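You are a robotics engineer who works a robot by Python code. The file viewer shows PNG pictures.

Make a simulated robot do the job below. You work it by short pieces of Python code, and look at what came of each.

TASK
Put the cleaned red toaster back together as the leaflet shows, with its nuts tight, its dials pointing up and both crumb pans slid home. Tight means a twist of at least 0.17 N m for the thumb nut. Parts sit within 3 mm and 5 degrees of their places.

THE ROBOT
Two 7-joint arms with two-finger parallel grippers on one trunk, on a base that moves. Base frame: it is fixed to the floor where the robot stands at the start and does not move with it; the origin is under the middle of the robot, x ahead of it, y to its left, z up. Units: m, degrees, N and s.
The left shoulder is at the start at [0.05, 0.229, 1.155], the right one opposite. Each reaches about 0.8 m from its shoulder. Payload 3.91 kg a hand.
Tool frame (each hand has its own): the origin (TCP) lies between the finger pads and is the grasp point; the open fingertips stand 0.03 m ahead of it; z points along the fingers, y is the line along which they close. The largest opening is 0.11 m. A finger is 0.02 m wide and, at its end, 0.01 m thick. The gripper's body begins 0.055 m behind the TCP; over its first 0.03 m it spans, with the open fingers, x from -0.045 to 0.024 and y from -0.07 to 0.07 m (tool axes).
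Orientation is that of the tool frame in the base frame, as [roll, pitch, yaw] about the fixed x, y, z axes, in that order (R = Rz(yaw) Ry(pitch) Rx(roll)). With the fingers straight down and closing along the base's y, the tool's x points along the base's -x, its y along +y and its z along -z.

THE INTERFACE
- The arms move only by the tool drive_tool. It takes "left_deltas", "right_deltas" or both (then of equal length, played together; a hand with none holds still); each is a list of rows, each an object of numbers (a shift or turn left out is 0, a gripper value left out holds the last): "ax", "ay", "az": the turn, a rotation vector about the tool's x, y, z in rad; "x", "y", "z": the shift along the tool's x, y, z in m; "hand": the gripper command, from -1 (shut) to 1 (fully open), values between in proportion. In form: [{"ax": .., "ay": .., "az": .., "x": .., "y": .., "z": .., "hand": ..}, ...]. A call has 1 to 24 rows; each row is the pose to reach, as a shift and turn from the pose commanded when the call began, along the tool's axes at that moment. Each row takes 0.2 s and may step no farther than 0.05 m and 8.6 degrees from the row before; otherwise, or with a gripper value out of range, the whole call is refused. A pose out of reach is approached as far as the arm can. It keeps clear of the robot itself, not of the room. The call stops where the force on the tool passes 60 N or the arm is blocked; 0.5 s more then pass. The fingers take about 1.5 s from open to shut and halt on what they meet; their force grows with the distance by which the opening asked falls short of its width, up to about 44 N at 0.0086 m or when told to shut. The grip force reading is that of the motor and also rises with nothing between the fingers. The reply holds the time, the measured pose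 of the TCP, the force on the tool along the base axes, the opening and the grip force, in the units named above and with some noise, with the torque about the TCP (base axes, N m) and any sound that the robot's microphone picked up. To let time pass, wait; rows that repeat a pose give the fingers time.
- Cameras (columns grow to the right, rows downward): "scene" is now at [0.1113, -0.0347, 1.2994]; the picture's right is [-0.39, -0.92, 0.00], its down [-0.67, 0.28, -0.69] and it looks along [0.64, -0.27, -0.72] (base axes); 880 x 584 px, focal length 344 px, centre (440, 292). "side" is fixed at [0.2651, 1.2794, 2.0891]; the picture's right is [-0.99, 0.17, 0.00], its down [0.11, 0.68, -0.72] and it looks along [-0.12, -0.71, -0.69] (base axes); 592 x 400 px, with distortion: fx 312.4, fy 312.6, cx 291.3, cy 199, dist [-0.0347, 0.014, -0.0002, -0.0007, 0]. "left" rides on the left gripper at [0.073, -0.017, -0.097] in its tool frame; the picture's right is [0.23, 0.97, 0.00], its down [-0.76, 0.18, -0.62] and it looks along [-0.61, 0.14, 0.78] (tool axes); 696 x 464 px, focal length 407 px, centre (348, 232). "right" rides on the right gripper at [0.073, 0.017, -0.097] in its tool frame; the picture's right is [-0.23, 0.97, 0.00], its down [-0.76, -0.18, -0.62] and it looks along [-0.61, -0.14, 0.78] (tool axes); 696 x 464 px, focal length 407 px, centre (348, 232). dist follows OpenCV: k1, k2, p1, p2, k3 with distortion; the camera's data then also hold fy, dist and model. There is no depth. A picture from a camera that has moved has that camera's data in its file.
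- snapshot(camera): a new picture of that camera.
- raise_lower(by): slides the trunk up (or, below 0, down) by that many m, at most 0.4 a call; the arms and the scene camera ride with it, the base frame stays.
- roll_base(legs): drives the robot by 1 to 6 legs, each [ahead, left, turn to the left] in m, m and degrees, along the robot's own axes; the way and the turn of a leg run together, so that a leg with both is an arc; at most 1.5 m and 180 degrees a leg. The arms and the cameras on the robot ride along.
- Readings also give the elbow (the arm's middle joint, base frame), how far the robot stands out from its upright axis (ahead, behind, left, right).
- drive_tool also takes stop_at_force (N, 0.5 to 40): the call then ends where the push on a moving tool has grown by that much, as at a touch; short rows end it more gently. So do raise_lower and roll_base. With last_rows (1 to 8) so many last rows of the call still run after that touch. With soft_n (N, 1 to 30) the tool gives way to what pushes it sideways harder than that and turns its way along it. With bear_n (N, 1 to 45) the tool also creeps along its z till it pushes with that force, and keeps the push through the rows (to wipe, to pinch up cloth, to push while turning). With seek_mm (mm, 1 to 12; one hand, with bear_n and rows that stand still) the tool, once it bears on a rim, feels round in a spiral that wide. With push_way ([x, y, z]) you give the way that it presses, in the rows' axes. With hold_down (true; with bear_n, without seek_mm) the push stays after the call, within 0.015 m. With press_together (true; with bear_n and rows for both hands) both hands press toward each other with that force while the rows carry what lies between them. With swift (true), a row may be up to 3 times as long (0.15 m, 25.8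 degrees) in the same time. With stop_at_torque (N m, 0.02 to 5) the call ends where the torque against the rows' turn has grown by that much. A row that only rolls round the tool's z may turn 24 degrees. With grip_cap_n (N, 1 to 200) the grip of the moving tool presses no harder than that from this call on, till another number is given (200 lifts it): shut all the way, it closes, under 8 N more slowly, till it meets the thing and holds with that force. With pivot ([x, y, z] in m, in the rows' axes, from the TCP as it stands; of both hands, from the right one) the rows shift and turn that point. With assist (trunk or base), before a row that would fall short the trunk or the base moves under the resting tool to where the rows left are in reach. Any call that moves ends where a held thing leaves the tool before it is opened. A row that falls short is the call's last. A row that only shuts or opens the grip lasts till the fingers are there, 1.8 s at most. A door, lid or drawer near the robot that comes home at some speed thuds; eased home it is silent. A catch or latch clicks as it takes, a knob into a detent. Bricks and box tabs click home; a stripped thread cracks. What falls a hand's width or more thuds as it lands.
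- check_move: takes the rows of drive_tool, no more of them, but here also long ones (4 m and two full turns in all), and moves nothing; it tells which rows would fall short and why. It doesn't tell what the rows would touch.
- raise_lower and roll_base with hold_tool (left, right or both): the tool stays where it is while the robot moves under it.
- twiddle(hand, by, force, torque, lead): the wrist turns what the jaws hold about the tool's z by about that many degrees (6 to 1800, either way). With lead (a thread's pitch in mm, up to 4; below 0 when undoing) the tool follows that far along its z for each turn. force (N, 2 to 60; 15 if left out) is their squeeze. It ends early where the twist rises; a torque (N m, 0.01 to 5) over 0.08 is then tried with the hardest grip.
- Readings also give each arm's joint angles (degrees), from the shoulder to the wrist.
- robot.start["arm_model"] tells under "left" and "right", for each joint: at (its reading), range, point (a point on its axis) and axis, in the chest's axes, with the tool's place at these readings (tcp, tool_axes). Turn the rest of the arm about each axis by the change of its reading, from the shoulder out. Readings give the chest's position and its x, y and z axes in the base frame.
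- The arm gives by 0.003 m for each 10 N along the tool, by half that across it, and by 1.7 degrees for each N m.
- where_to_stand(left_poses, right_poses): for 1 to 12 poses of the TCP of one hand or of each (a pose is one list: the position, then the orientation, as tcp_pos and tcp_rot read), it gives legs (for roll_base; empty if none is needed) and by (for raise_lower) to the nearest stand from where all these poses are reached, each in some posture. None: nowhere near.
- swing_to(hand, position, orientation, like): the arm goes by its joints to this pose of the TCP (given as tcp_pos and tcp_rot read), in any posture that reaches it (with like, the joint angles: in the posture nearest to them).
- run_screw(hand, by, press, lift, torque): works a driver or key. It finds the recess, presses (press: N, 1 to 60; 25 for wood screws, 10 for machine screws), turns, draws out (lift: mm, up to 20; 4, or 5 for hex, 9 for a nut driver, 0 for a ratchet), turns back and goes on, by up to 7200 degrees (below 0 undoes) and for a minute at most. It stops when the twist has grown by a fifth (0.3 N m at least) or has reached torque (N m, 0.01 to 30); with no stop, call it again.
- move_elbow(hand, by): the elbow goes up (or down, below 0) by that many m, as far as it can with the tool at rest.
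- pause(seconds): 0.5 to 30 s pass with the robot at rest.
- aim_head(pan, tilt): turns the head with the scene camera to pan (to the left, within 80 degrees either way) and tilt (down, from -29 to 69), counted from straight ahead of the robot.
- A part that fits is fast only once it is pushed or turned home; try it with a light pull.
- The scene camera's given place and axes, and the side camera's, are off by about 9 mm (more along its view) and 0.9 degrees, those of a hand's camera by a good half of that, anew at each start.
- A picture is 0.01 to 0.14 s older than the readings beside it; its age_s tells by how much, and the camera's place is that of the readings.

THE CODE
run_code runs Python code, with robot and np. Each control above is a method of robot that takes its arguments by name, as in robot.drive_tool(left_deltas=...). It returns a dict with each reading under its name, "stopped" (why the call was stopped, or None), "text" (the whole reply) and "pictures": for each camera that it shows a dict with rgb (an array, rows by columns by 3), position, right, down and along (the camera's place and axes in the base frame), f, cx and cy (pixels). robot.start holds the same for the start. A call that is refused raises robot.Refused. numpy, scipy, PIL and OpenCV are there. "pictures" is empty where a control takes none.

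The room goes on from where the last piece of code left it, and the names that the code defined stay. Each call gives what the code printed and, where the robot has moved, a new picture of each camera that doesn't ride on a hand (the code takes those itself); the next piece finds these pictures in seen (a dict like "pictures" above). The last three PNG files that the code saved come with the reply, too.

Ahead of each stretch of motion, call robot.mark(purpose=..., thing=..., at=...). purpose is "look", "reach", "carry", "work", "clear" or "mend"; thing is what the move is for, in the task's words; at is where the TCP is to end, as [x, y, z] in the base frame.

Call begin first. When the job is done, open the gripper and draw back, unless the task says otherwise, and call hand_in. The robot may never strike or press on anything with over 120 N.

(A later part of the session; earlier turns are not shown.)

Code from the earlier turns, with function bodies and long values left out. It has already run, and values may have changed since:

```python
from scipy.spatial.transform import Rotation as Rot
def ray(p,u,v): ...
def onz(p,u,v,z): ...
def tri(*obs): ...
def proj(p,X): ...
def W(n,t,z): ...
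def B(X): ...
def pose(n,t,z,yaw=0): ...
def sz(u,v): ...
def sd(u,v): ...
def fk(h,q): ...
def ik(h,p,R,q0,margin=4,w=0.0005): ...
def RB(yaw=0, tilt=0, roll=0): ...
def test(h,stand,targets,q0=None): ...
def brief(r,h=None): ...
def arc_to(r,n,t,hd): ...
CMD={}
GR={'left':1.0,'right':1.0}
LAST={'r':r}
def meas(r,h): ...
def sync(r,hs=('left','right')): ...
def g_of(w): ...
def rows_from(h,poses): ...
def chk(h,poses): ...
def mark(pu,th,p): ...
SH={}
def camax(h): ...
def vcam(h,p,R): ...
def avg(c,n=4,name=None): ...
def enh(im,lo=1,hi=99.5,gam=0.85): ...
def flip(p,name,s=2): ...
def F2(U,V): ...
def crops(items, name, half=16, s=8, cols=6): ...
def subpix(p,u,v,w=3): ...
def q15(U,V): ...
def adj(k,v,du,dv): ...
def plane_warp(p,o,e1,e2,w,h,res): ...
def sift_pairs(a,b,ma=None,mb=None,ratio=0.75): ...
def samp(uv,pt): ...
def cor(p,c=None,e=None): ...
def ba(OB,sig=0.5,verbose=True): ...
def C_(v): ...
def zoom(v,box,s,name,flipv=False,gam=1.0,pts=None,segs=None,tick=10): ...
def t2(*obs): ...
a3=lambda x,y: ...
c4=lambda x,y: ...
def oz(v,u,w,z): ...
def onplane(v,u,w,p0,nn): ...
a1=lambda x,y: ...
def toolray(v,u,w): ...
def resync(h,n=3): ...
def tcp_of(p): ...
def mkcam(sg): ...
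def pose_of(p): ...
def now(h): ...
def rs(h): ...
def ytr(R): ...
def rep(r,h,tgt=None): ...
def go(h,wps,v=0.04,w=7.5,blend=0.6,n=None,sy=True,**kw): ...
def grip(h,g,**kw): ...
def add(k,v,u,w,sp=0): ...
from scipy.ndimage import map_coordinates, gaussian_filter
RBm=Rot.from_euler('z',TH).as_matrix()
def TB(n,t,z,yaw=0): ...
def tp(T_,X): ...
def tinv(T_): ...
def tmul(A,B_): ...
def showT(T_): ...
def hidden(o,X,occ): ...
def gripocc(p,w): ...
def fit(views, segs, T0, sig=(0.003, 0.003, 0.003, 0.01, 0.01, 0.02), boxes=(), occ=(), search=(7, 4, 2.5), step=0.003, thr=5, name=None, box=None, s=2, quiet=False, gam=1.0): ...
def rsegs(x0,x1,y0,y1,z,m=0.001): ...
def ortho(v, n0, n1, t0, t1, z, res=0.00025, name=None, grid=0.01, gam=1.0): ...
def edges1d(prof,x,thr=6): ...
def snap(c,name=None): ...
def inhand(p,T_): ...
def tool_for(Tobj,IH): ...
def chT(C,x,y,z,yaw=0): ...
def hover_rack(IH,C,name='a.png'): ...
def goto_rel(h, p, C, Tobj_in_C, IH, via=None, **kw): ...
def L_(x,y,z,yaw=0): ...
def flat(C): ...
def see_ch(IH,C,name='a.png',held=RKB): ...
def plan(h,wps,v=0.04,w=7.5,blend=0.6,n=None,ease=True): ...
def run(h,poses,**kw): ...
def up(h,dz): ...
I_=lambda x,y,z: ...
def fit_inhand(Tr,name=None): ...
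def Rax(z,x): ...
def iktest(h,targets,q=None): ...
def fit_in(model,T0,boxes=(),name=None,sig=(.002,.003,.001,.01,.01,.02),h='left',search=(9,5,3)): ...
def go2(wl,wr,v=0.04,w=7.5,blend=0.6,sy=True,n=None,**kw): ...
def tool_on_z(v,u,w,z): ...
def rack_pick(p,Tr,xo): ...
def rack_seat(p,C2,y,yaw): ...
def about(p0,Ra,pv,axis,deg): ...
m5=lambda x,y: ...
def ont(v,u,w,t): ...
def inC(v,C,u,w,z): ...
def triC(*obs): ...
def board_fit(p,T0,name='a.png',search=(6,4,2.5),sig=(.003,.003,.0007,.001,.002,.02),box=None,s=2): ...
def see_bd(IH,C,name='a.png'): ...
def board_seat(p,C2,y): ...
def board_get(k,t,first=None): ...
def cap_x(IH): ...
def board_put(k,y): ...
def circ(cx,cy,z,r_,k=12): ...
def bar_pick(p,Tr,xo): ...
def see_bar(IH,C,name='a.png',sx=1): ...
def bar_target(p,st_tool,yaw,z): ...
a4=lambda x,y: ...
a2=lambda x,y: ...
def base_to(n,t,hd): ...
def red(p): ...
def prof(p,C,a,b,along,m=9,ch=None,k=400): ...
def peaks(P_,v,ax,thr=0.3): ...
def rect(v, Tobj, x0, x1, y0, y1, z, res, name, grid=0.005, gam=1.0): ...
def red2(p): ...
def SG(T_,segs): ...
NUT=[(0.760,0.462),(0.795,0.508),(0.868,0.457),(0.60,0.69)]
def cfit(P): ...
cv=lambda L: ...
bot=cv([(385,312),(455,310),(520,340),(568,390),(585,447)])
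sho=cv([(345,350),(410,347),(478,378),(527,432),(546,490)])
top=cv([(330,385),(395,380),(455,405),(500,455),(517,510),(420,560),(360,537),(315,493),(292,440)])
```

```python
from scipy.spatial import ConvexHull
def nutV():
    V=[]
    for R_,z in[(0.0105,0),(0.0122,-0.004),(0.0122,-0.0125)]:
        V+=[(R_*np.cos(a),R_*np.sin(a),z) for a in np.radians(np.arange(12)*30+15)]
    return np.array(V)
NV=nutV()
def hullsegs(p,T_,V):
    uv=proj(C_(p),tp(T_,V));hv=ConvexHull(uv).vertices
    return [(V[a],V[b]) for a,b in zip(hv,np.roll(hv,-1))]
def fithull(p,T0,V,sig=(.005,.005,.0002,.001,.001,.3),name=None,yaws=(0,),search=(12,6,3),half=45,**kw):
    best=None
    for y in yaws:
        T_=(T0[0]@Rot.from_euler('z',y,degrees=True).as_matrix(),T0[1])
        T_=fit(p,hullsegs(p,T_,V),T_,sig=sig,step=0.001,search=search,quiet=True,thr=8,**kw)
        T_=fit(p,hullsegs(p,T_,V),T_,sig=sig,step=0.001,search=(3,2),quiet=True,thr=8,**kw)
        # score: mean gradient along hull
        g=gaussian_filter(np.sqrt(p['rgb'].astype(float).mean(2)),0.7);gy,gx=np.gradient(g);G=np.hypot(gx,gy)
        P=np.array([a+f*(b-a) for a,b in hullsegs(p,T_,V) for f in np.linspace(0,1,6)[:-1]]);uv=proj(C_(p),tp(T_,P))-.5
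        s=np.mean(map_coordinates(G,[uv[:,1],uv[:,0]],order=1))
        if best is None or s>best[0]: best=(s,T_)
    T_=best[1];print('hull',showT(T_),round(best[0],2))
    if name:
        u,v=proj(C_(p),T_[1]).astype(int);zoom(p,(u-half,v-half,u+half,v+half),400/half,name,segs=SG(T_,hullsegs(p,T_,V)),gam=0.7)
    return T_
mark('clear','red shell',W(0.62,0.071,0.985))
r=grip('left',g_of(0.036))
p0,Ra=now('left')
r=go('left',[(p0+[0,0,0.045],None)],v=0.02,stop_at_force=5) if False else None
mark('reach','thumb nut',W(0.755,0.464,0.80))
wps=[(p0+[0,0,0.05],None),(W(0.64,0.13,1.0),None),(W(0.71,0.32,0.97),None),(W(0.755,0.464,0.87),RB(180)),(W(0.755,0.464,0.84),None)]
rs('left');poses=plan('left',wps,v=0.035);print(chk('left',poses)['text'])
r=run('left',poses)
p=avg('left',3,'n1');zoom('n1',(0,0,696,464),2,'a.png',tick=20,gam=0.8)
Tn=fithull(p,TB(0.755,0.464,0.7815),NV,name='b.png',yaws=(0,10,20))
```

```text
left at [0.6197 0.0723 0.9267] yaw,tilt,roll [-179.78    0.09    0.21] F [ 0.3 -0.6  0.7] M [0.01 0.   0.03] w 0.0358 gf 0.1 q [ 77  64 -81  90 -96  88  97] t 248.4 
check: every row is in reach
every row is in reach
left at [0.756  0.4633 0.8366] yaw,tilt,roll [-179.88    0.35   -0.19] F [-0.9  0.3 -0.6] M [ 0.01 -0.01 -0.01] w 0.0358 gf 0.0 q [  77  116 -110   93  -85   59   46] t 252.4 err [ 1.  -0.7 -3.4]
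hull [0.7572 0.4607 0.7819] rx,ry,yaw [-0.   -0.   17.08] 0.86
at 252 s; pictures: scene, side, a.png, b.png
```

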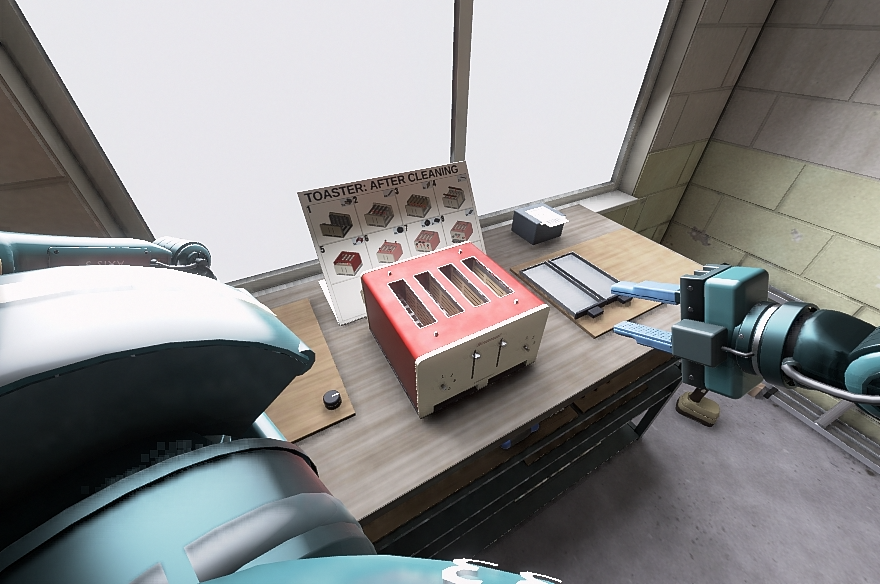

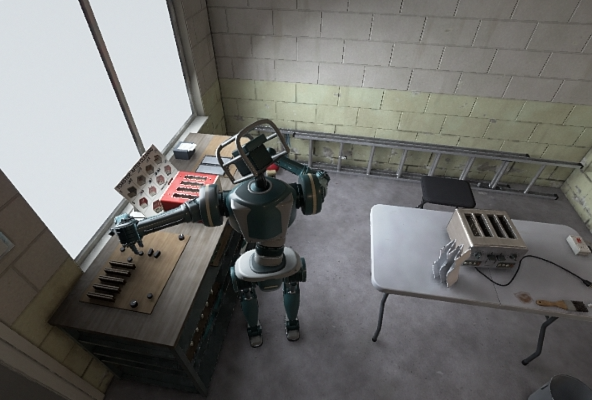

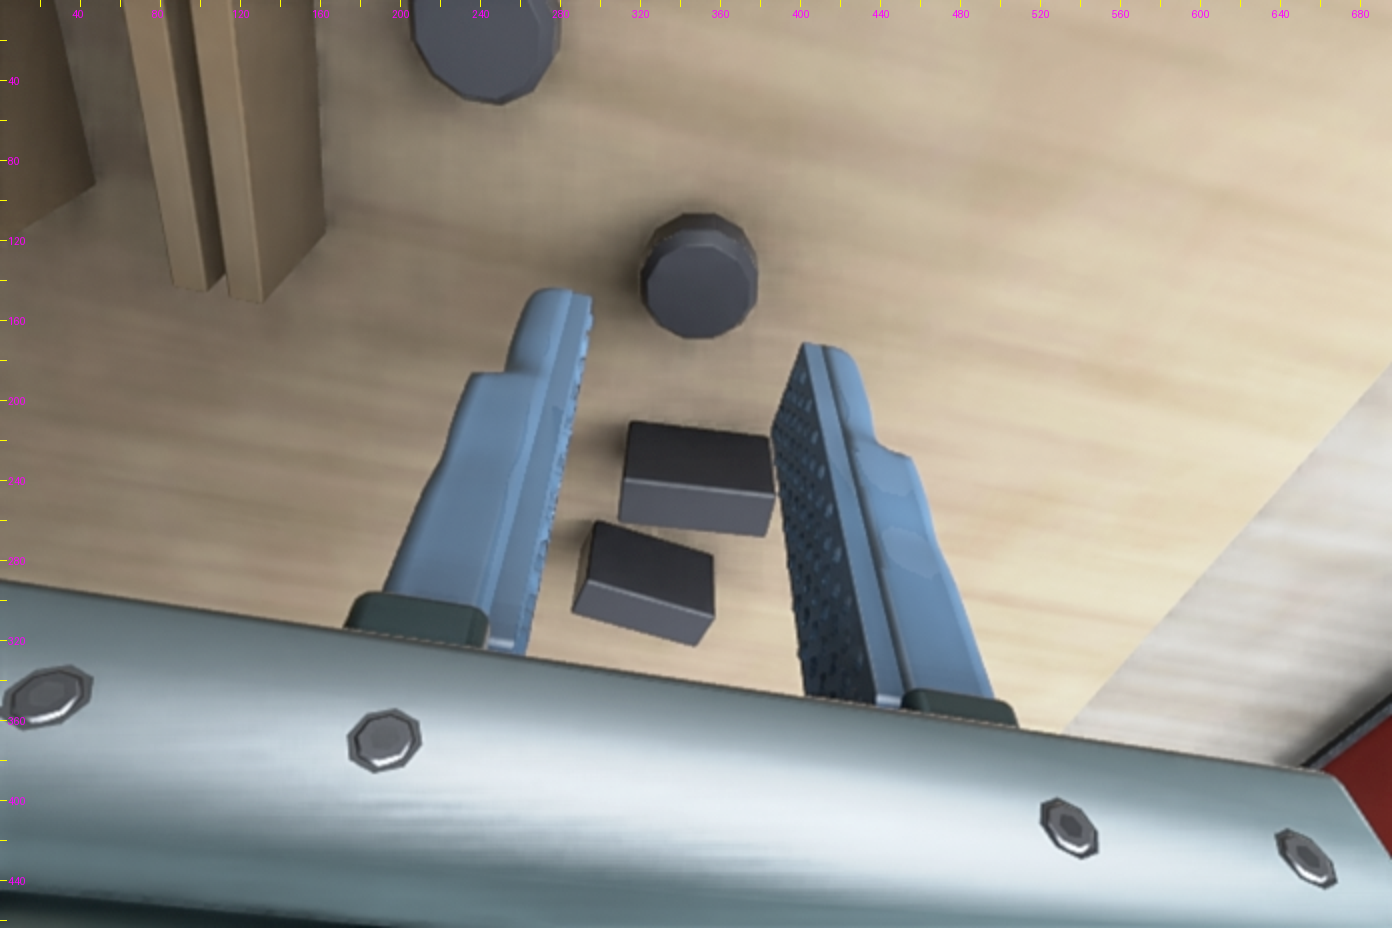

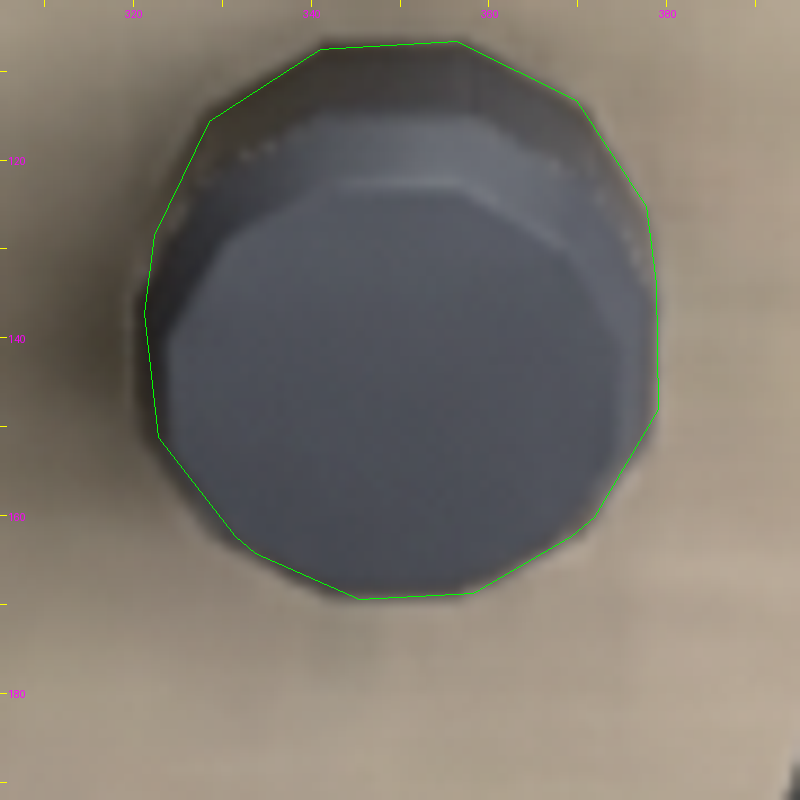

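```python
def nutV():
    V=[]
    for R_,z in[(0.0107,0),(0.0125,-0.004),(0.0125,-0.0125)]:
        V+=[(R_*np.cos(a),R_*np.sin(a),z) for a in np.radians(np.arange(12)*30+15)]
    return np.array(V)
NV=nutV()
def yawof(T_): return np.degrees(np.arctan2(*( (RBm.T@T_[0])[[1,0],0])))
Tn=fithull(p,TB(0.757,0.461,0.7815),NV,yaws=(0,5,10,15,20,25))
def near30(y,ref): return y+30*np.round((ref-y)/30)
yw=near30(yawof(Tn),180);print(yw)
CMD['left']=(p['tcp'],p['R'])
c=B(Tn[1])
r=go('left',[(W(c[0],c[1],0.815),RB(yw)),(W(c[0],c[1],0.8005),None)],v=0.012,sy=False,stop_at_force=3)
p=avg('left',3,'n1b');zoom('n1b',(200,80,500,300),4,'a.png',gam=0.8)
Tn2=fithull(p,Tn,NV,name='b.png');print(inhand(p,Tn2)[1])
```

```text
hull [0.7569 0.4609 0.7816] rx,ry,yaw [-0.   0.  13.7] 1.01
193.69977378706392
left at [0.7569 0.4616 0.8006] yaw,tilt,roll [-166.62   -0.05    0.03] F [ 0.6 -0.5 -1.1] M [-0.    0.01  0.  ] w 0.0358 gf 0.1 q [  77  112 -116   90  -84   52   59] t 254.4 err [0.  0.6 0.1]
hull [0.7562 0.4606 0.7818] rx,ry,yaw [-0.01 -0.   14.28] 0.91
[-0.001   0.0007  0.0188]
at 254 s; pictures: scene, side, a.png, b.png
```

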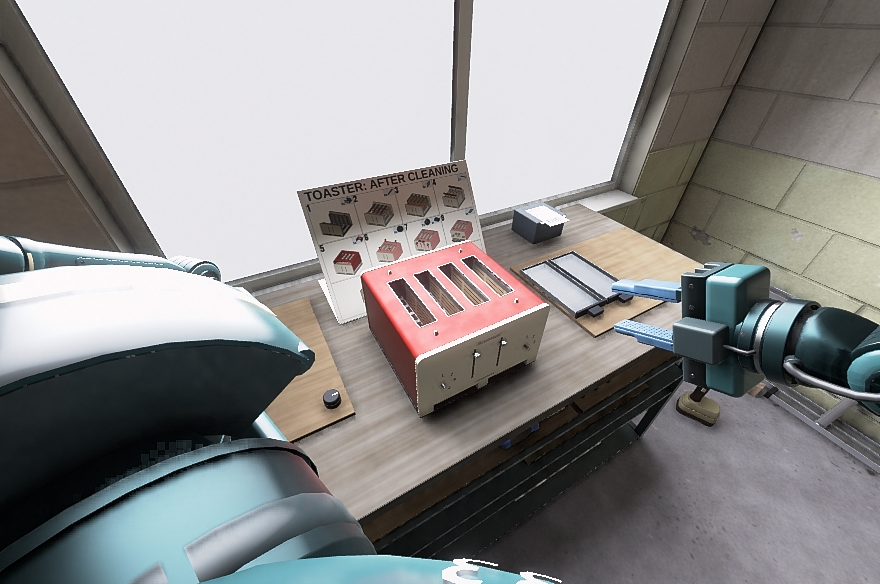

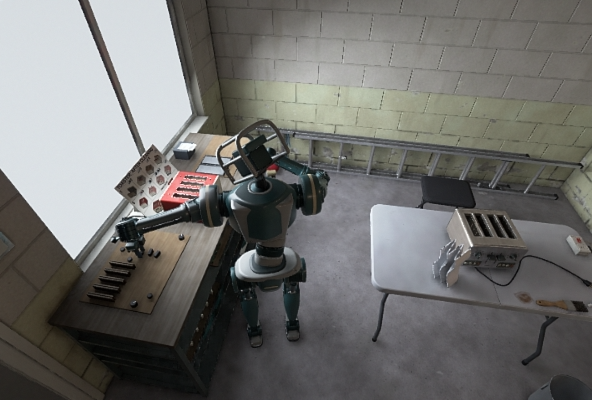

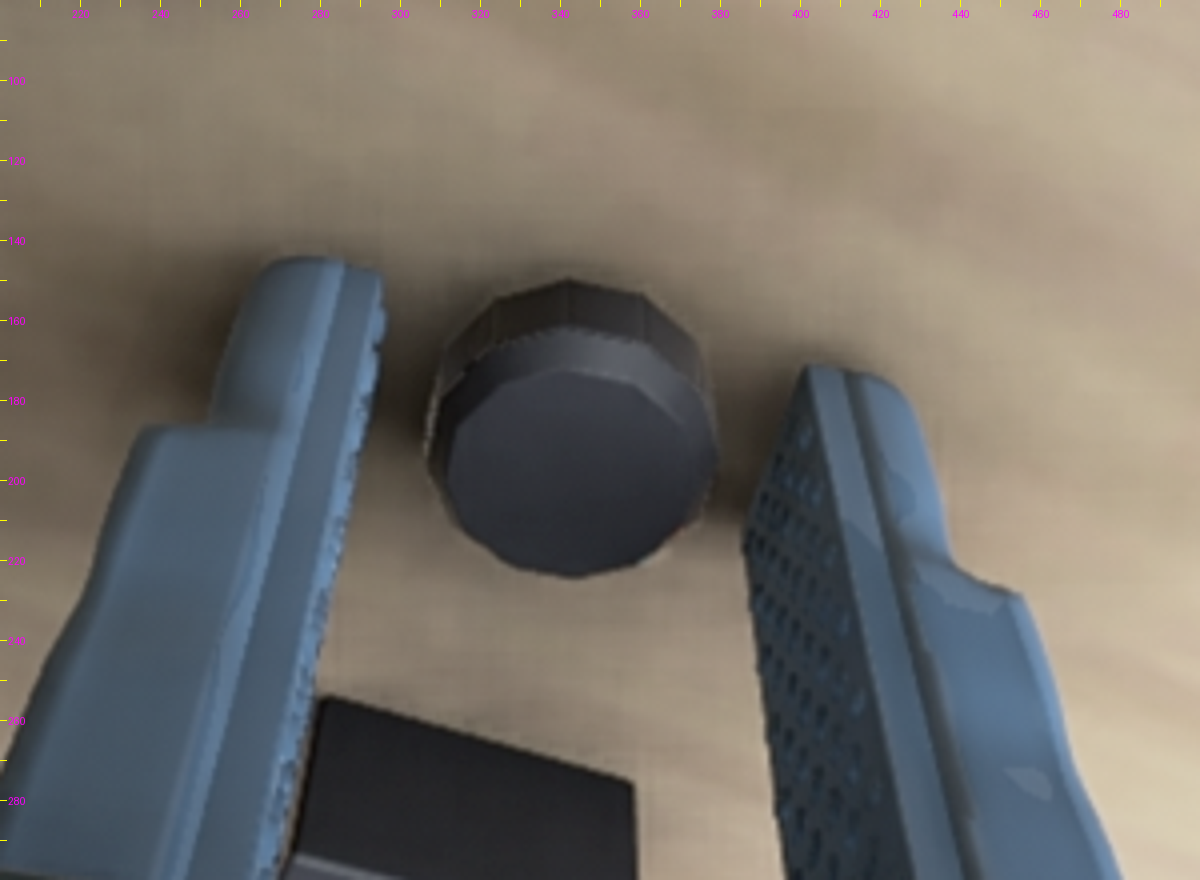

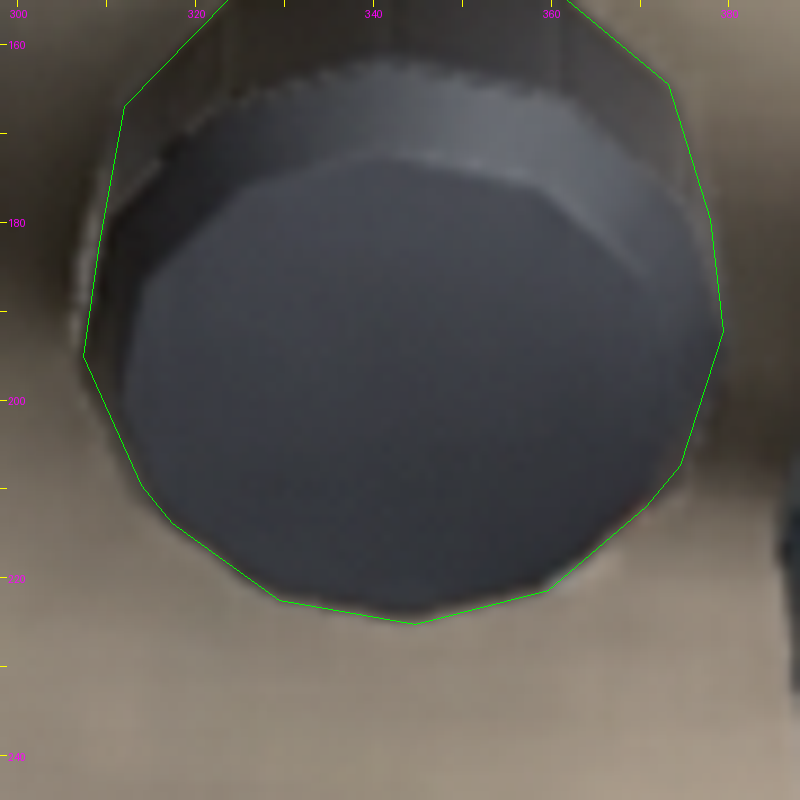

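```python
r=robot.drive_tool(left_deltas=[dict(x=-0.0007,y=0.0004,hand=g_of(0.030)),dict(x=-0.0007,y=0.0004,hand=-1)],grip_cap_n=20);LAST['r']=r;GR['left']=-1;rep(r,'left')
p0,Ra=now('left')
STUD={'BL':(0.7102,0.153),'BR':(0.7102,-0.008),'FL':(0.5243,0.153),'FR':(0.5243,-0.008)}
def nut_in_hand(name=None,IH0=None):
    p=avg('left',3,'g')
    I0=IH0 or I_(0,0,0.019)
    T_=fithull(p,tmul((p['R'],p['tcp']),I0),NV,sig=(.002,.001,.001,.001,.001,.1),name=name,search=(6,4,3),half=55)
    IH=inhand(p,T_);print('nut in hand',IH[1]);return p,IH
mark('carry','thumb nut',W(*STUD['BL'],0.96))
wps=[(p0+[0,0,0.04],None),(W(0.735,0.36,0.965),None),(W(0.712,0.22,0.99),RB(180)),(W(*STUD['BL'],0.978),None)]
rs('left');poses=plan('left',wps,v=0.035);chk('left',poses)
if 0.02<r['left_grip_width']<0.027:
    r=run('left',poses)
    p,IH=nut_in_hand('b.png');SH['st1']=p
    zoom(p,(240,40,460,260),5,'a.png',pts=[W(*STUD['BL'],0.928),W(*STUD['BL'],0.921)])
```

```text
left at [0.7561 0.4611 0.8002] yaw,tilt,roll [-166.71   -0.01   -0.05] F [-0.2 -0.2  0.9] M [ 0.01 -0.02  0.02] w 0.0244 gf 16.9 q [  77  112 -116   90  -84   52   60] t 255.5 
check: every row is in reach
left at [0.7092 0.1515 0.9795] yaw,tilt,roll [-179.7    -0.31    0.16] F [-0.1  0.1  0.6] M [ 0.02 -0.02  0.01] w 0.0242 gf 16.8 q [ 78  77 -74  87 -93  94  81] t 258.6 err [-1.  -1.5  1.5]
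hull [0.7091 0.1505 0.9612] rx,ry,yaw [   0.16    0.31 -179.76] 1.04
nut in hand [-0.0002  0.0009  0.0182]
at 259 s; pictures: scene, side, b.png, a.png
```

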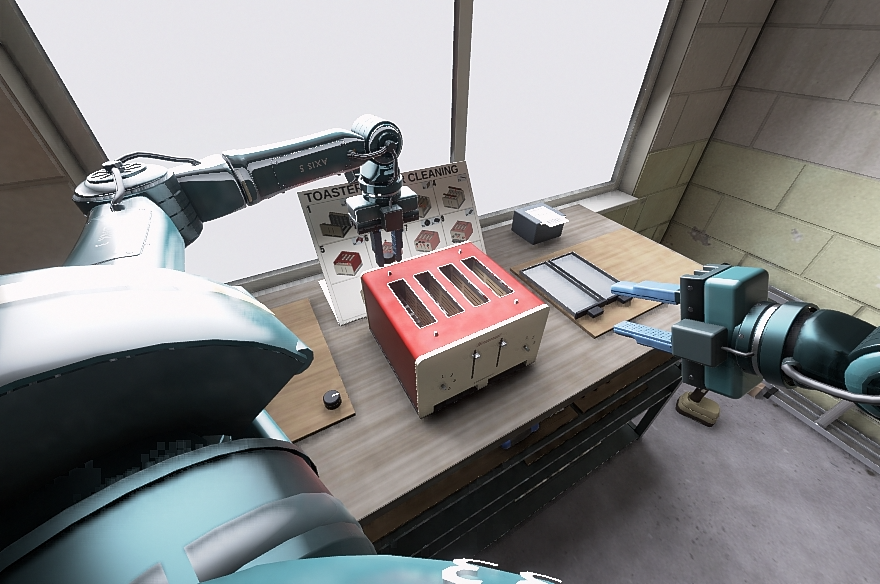

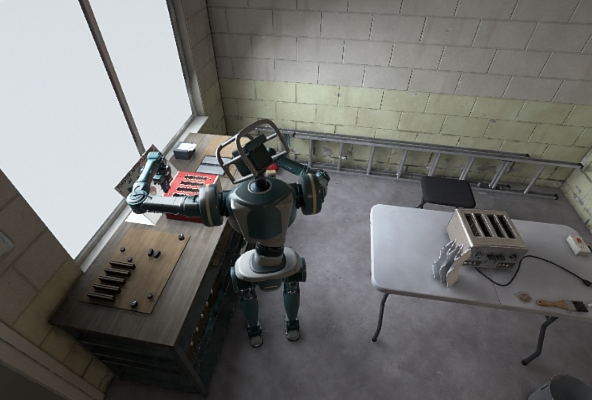

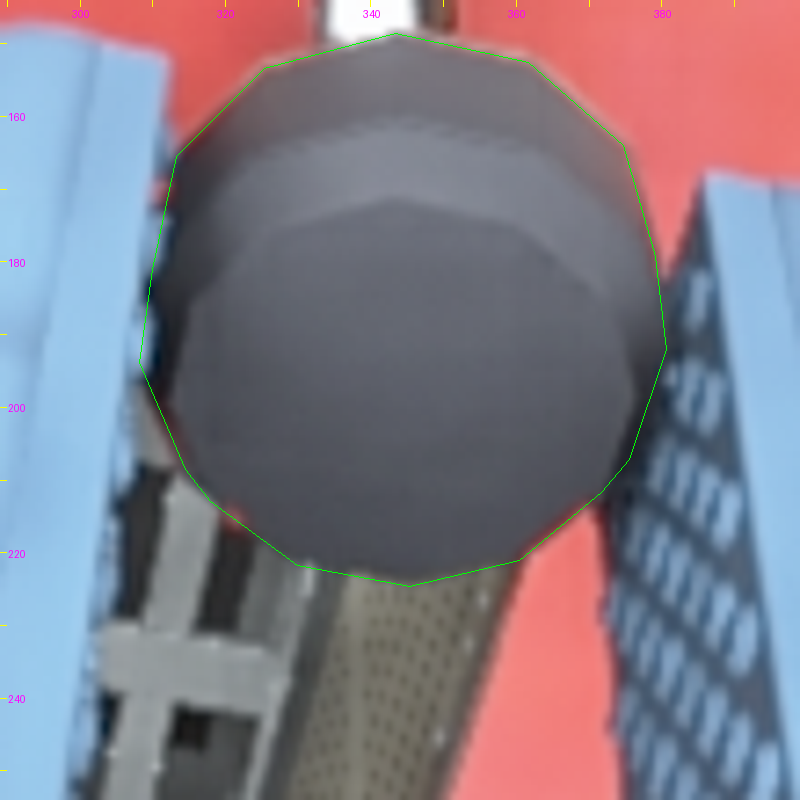

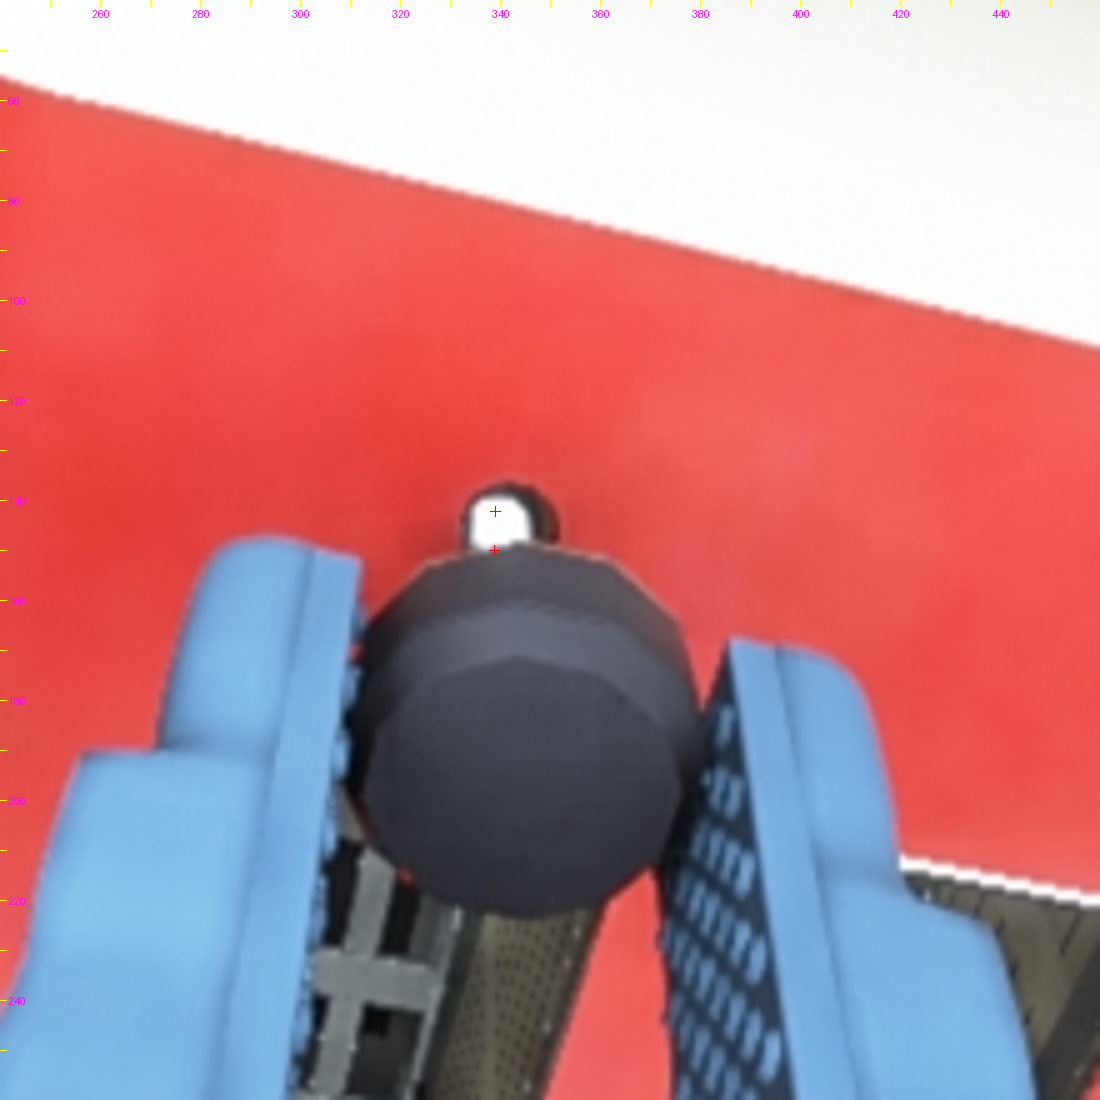

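```python
s=oz('st1',340,144,0.9212);print(s)
def nut_down(p,IH,s,yaw=180):
    CMD['left']=(p['tcp'],p['R']);R=RB(yaw)
    off=R@IH[1]
    a=W(s[0],s[1],0.928+0.0125+0.004)-off;b=W(s[0],s[1],0.9205+0.0125)-off
    r=go('left',[(a,R),(b,R)],v=0.005,sy=False,stop_at_force=4,blend=0.3)
    print('nut bottom z',now('left')[0][2]-IH[1][2]-0.0125);return r
r=nut_down(SH['st1'],IH,s)
p,IH2=nut_in_hand('b.png');zoom(p,(240,40,460,260),5,'a.png')
```

```text
[0.7097 0.1525 0.9212]
left at [0.7102 0.1525 0.959 ] yaw,tilt,roll [179.84   0.22  -0.14] F [-0.1 -0.3  0.4] M [-0.01  0.02 -0.01] w 0.0242 gf 16.0 q [ 76  77 -75  87 -93  91  80] t 260.3 err [ 0.3 -0.9  7.8]
  > stopped in row 6 (left hand): the force on the tool changed by as much as was asked; the commanded pose now lies on the row's line, as far along as the tool got
nut bottom z 0.9283106592092909
hull [0.7099 0.1516 0.941 ] rx,ry,yaw [ -0.14  -0.22 178.82] 0.99
nut in hand [-0.0003  0.0009  0.0181]
at 260 s; pictures: scene, side, b.png, a.png
```

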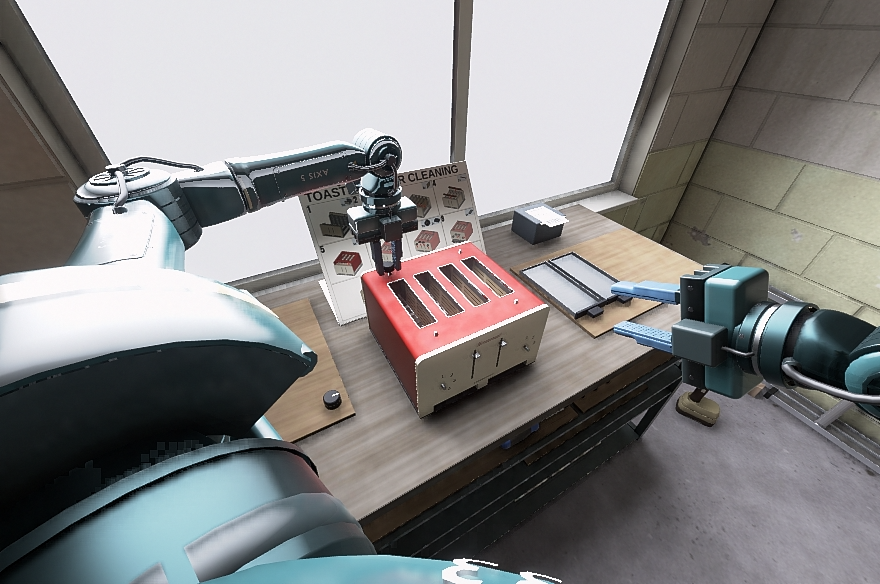

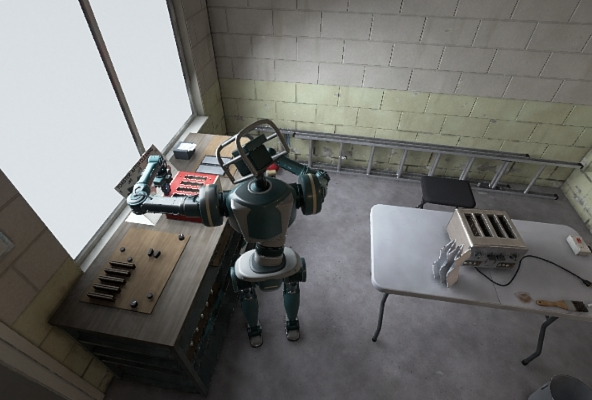

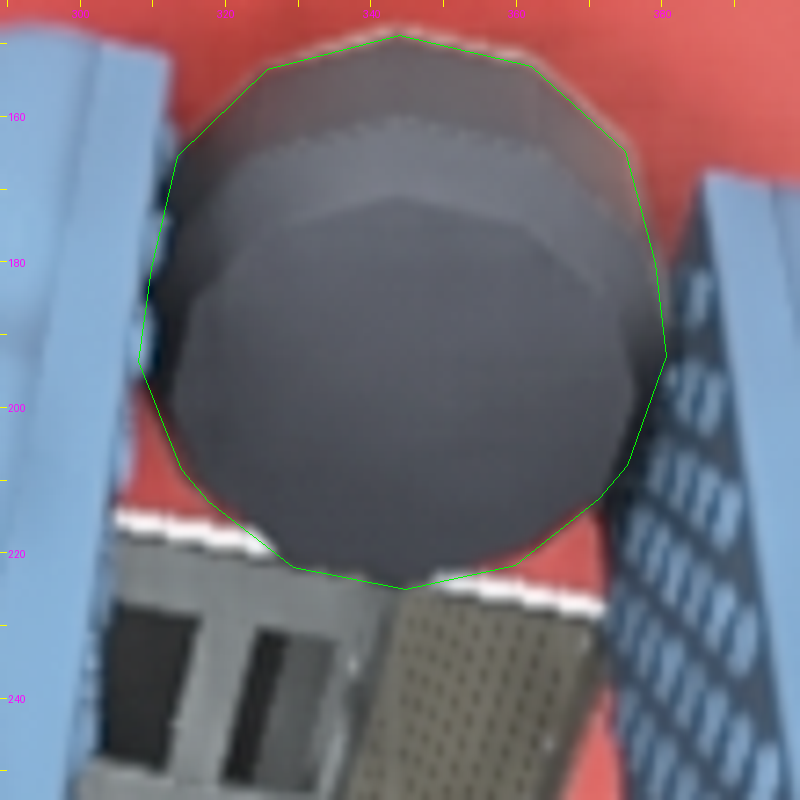

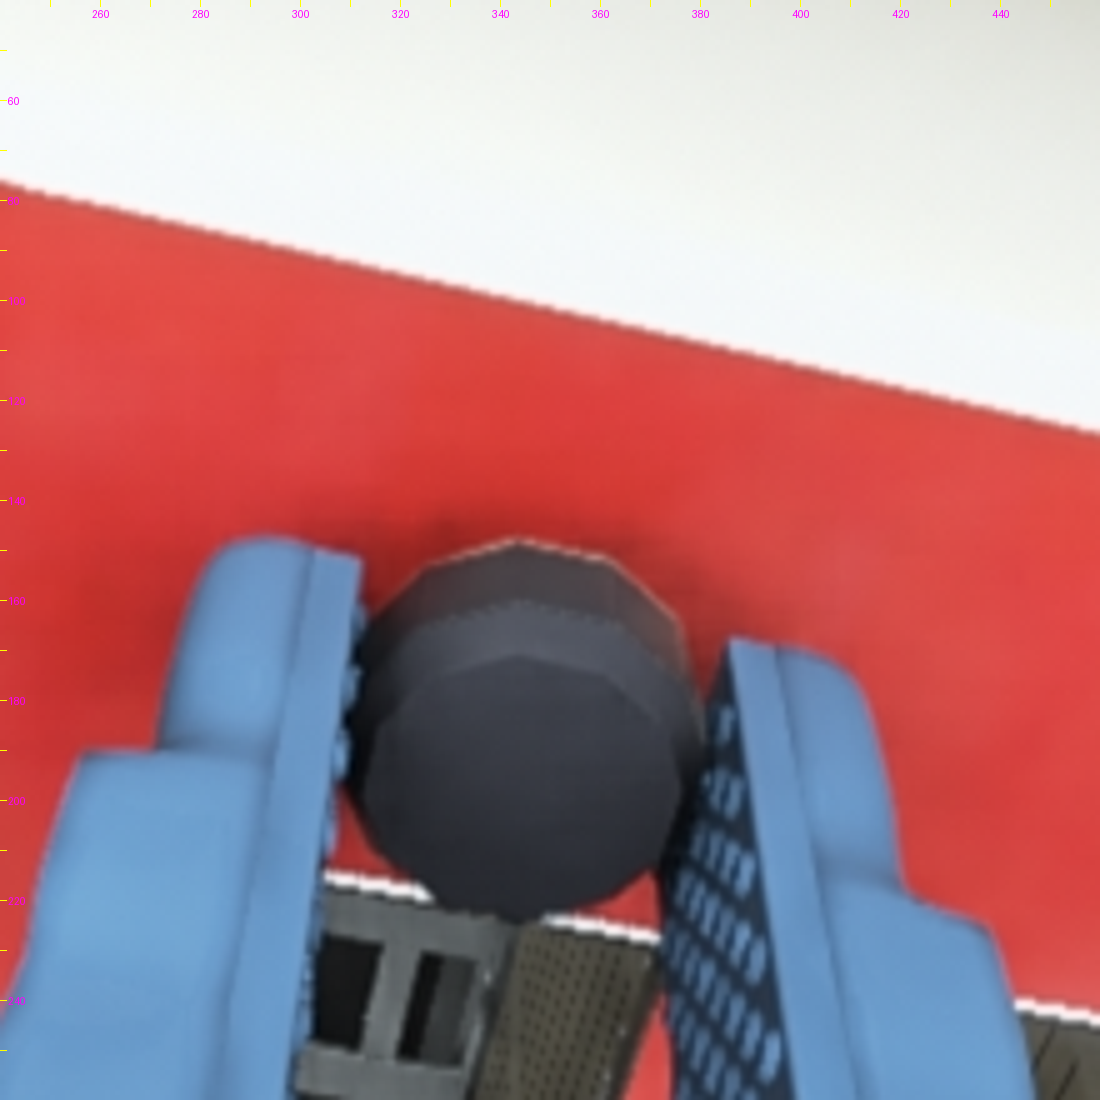

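```python
pr=avg('right',6,'r6');ps=avg('scene',6,'sc8')
zoom('r6',(280,0,440,180),6,'a.png',gam=0.8)
zoom('sc8',(350,230,540,350),6,'b.png',gam=0.8)
print(B(pr['position']))
```

```text
[ 0.2319 -0.0754  1.0876]
at 260 s; pictures: a.png, b.png
```

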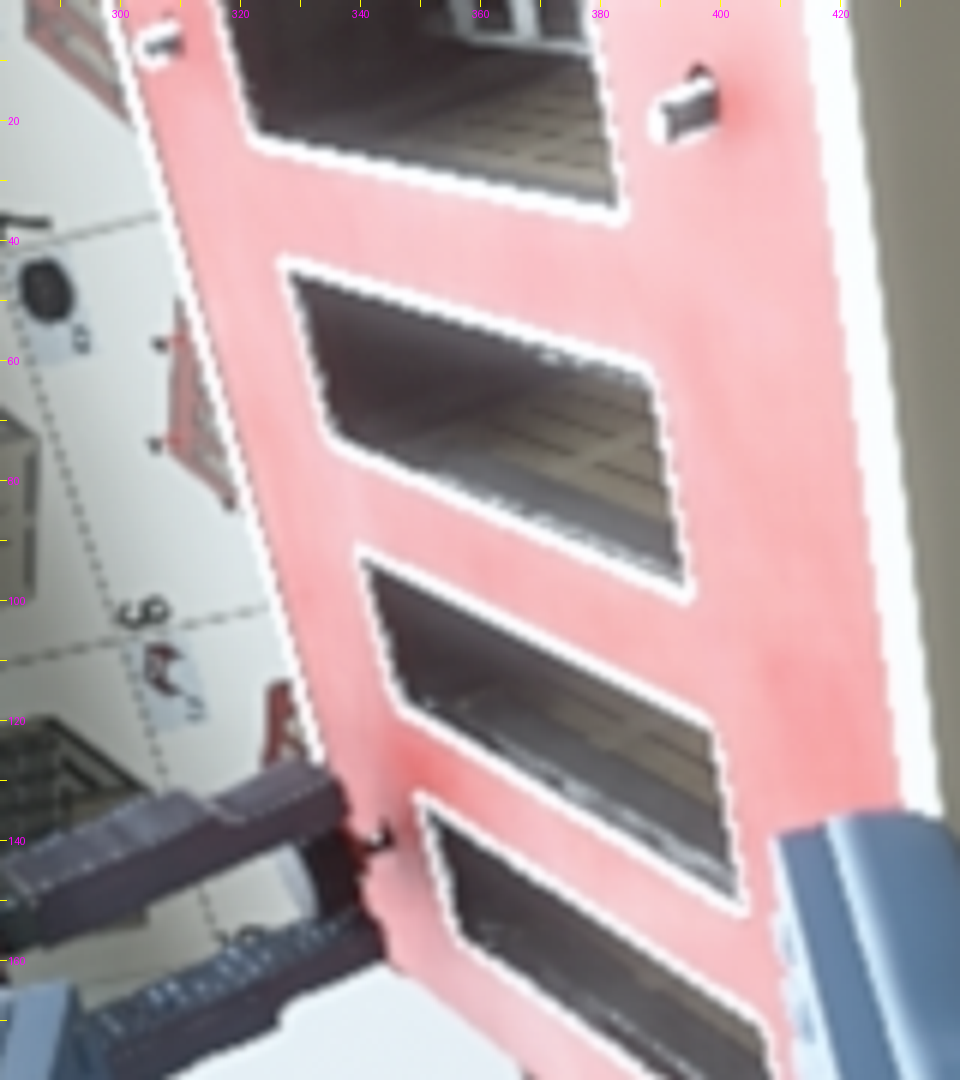

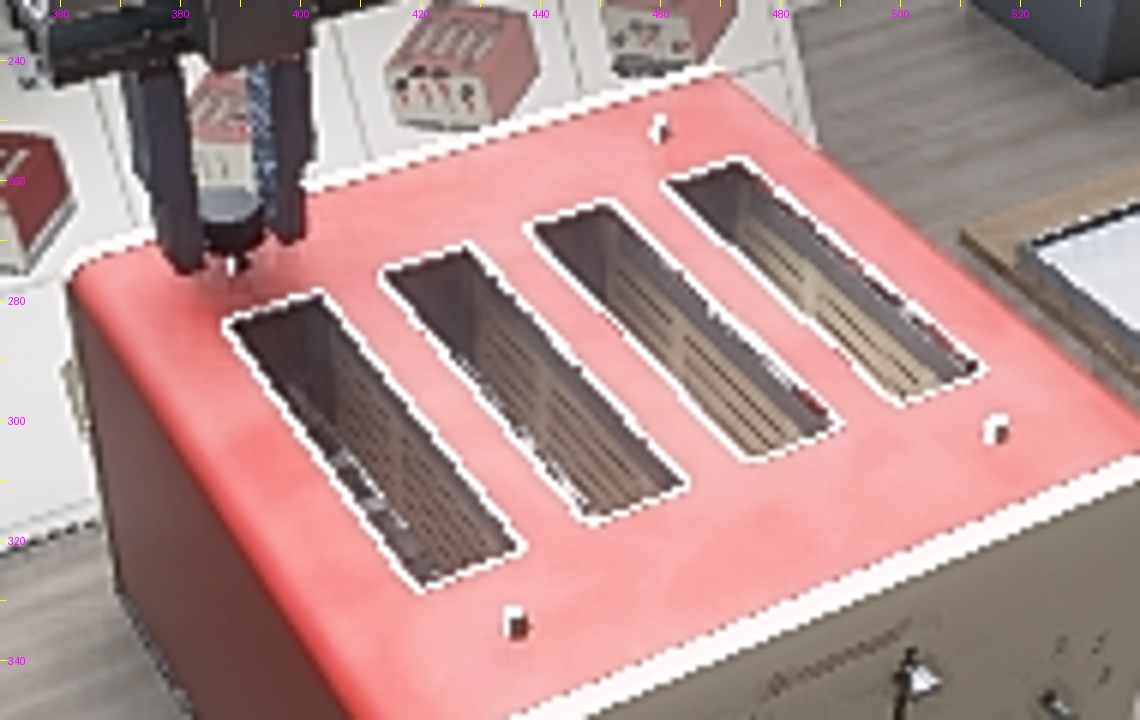

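```python
mark('work','thumb nut',W(*STUD['BL'],0.953))
z0=now('left')[0][2]
r=robot.drive_tool(left_deltas=[dict(),dict()],bear_n=6,seek_mm=2.5,grip_cap_n=25);LAST['r']=r;rep(r,'left');print(r['text'])
```

```text
left at [0.7069 0.153  0.9556] yaw,tilt,roll [-179.99   -0.39    0.27] F [-0.4 -1.  -0.8] M [ 0.03  0.01 -0.03] w 0.0242 gf 25.0 q [ 74  78 -74  88 -94  90  81] t 269.1 
  > the left tool went since the first touch: [-0.0031, 0.0007, -0.0035]
  > stopped in row 2 (left hand): it sank and bears again, or is held from two sides; the commanded pose is now the measured one
clock: 269.1
left_tcp_pos: [0.7171, -0.0903, 0.9568]
left_tcp_rot: [179.8, -0.6, -19.5]
left_force: [-0.7, -0.8, -0.8]
left_mean force: [0.41, 0.49, 5.67]
left_moment: [0.03, 0.0, -0.03]
left_grip_width: 0.0242
left_finger_force: 25.0
left_joint angles: [74.4, 77.6, -74.3, 88.4, -93.8, 90.1, 81.3]
left_elbow: [0.7529, 0.2096, 1.1456]
right_tcp_pos: [0.3078, -0.1132, 1.0576]
right_tcp_rot: [-116.4, 0.2, -110.0]
right_force: [0.1, 0.7, 0.0]
right_mean force: [-0.07, 0.12, -0.07]
right_moment: [0.01, 0.03, 0.03]
right_grip_width: 0.0401
right_finger_force: 0.1
right_joint angles: [58.1, 22.2, -57.0, 109.6, -116.8, 52.7, 93.2]
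right_elbow: [-0.1098, 0.0452, 1.019]
left joints allow a turn about the tool's z of: [250.0, -90.0]
the left tool went since the first touch: [-0.0031, 0.0007, -0.0035]
trunk travel left (down, up): [-0.384, 0.119]
robot x, y, heading: [0.2254, 0.3486, -90.3]
stands out: [0.517, 0.295, 0.594, 0.398]
chest position: [0.2257, 0.3463, 1.1642]
chest axes: [[-0.0074, -1.0, -0.0001], [1.0, -0.0074, 0.0], [0.0, -0.0001, 1.0]]
head pan, tilt: [41.9, 39.9]
stopped in row 2 (left hand): it sank and bears again, or is held from two sides; the commanded pose is now the measured one
at 269 s; pictures: scene, side
```

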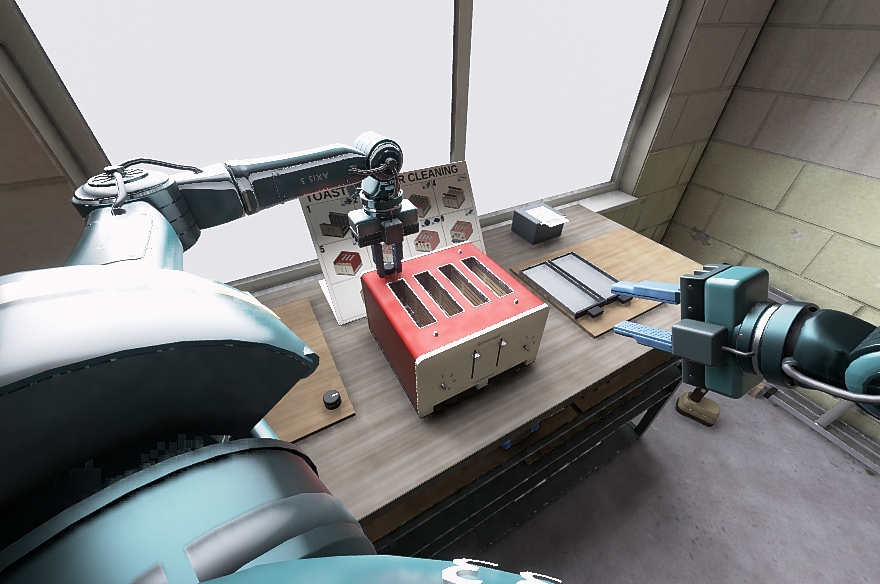

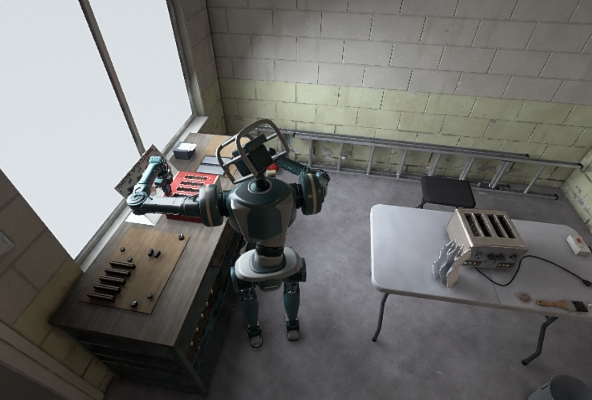

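```python
p,IH2=nut_in_hand(None);SH['st2']=p;zoom(p,(240,40,460,260),5,'a.png',pts=[W(0.7097,0.1525,0.928),W(0.7097,0.1525,0.9212)])
pr=avg('right',6,'r7');ps=avg('scene',6,'sc9')
zoom('r7',(290,110,370,180),12,'b.png',gam=0.7)
zoom('sc9',(360,240,420,290),16,'c.png',gam=0.7)
```

```text
hull [0.707  0.1519 0.9377] rx,ry,yaw [  0.27   0.39 180.  ] 0.93
nut in hand [-0.0001  0.001   0.0179]
at 269 s; pictures: a.png, b.png, c.png
```

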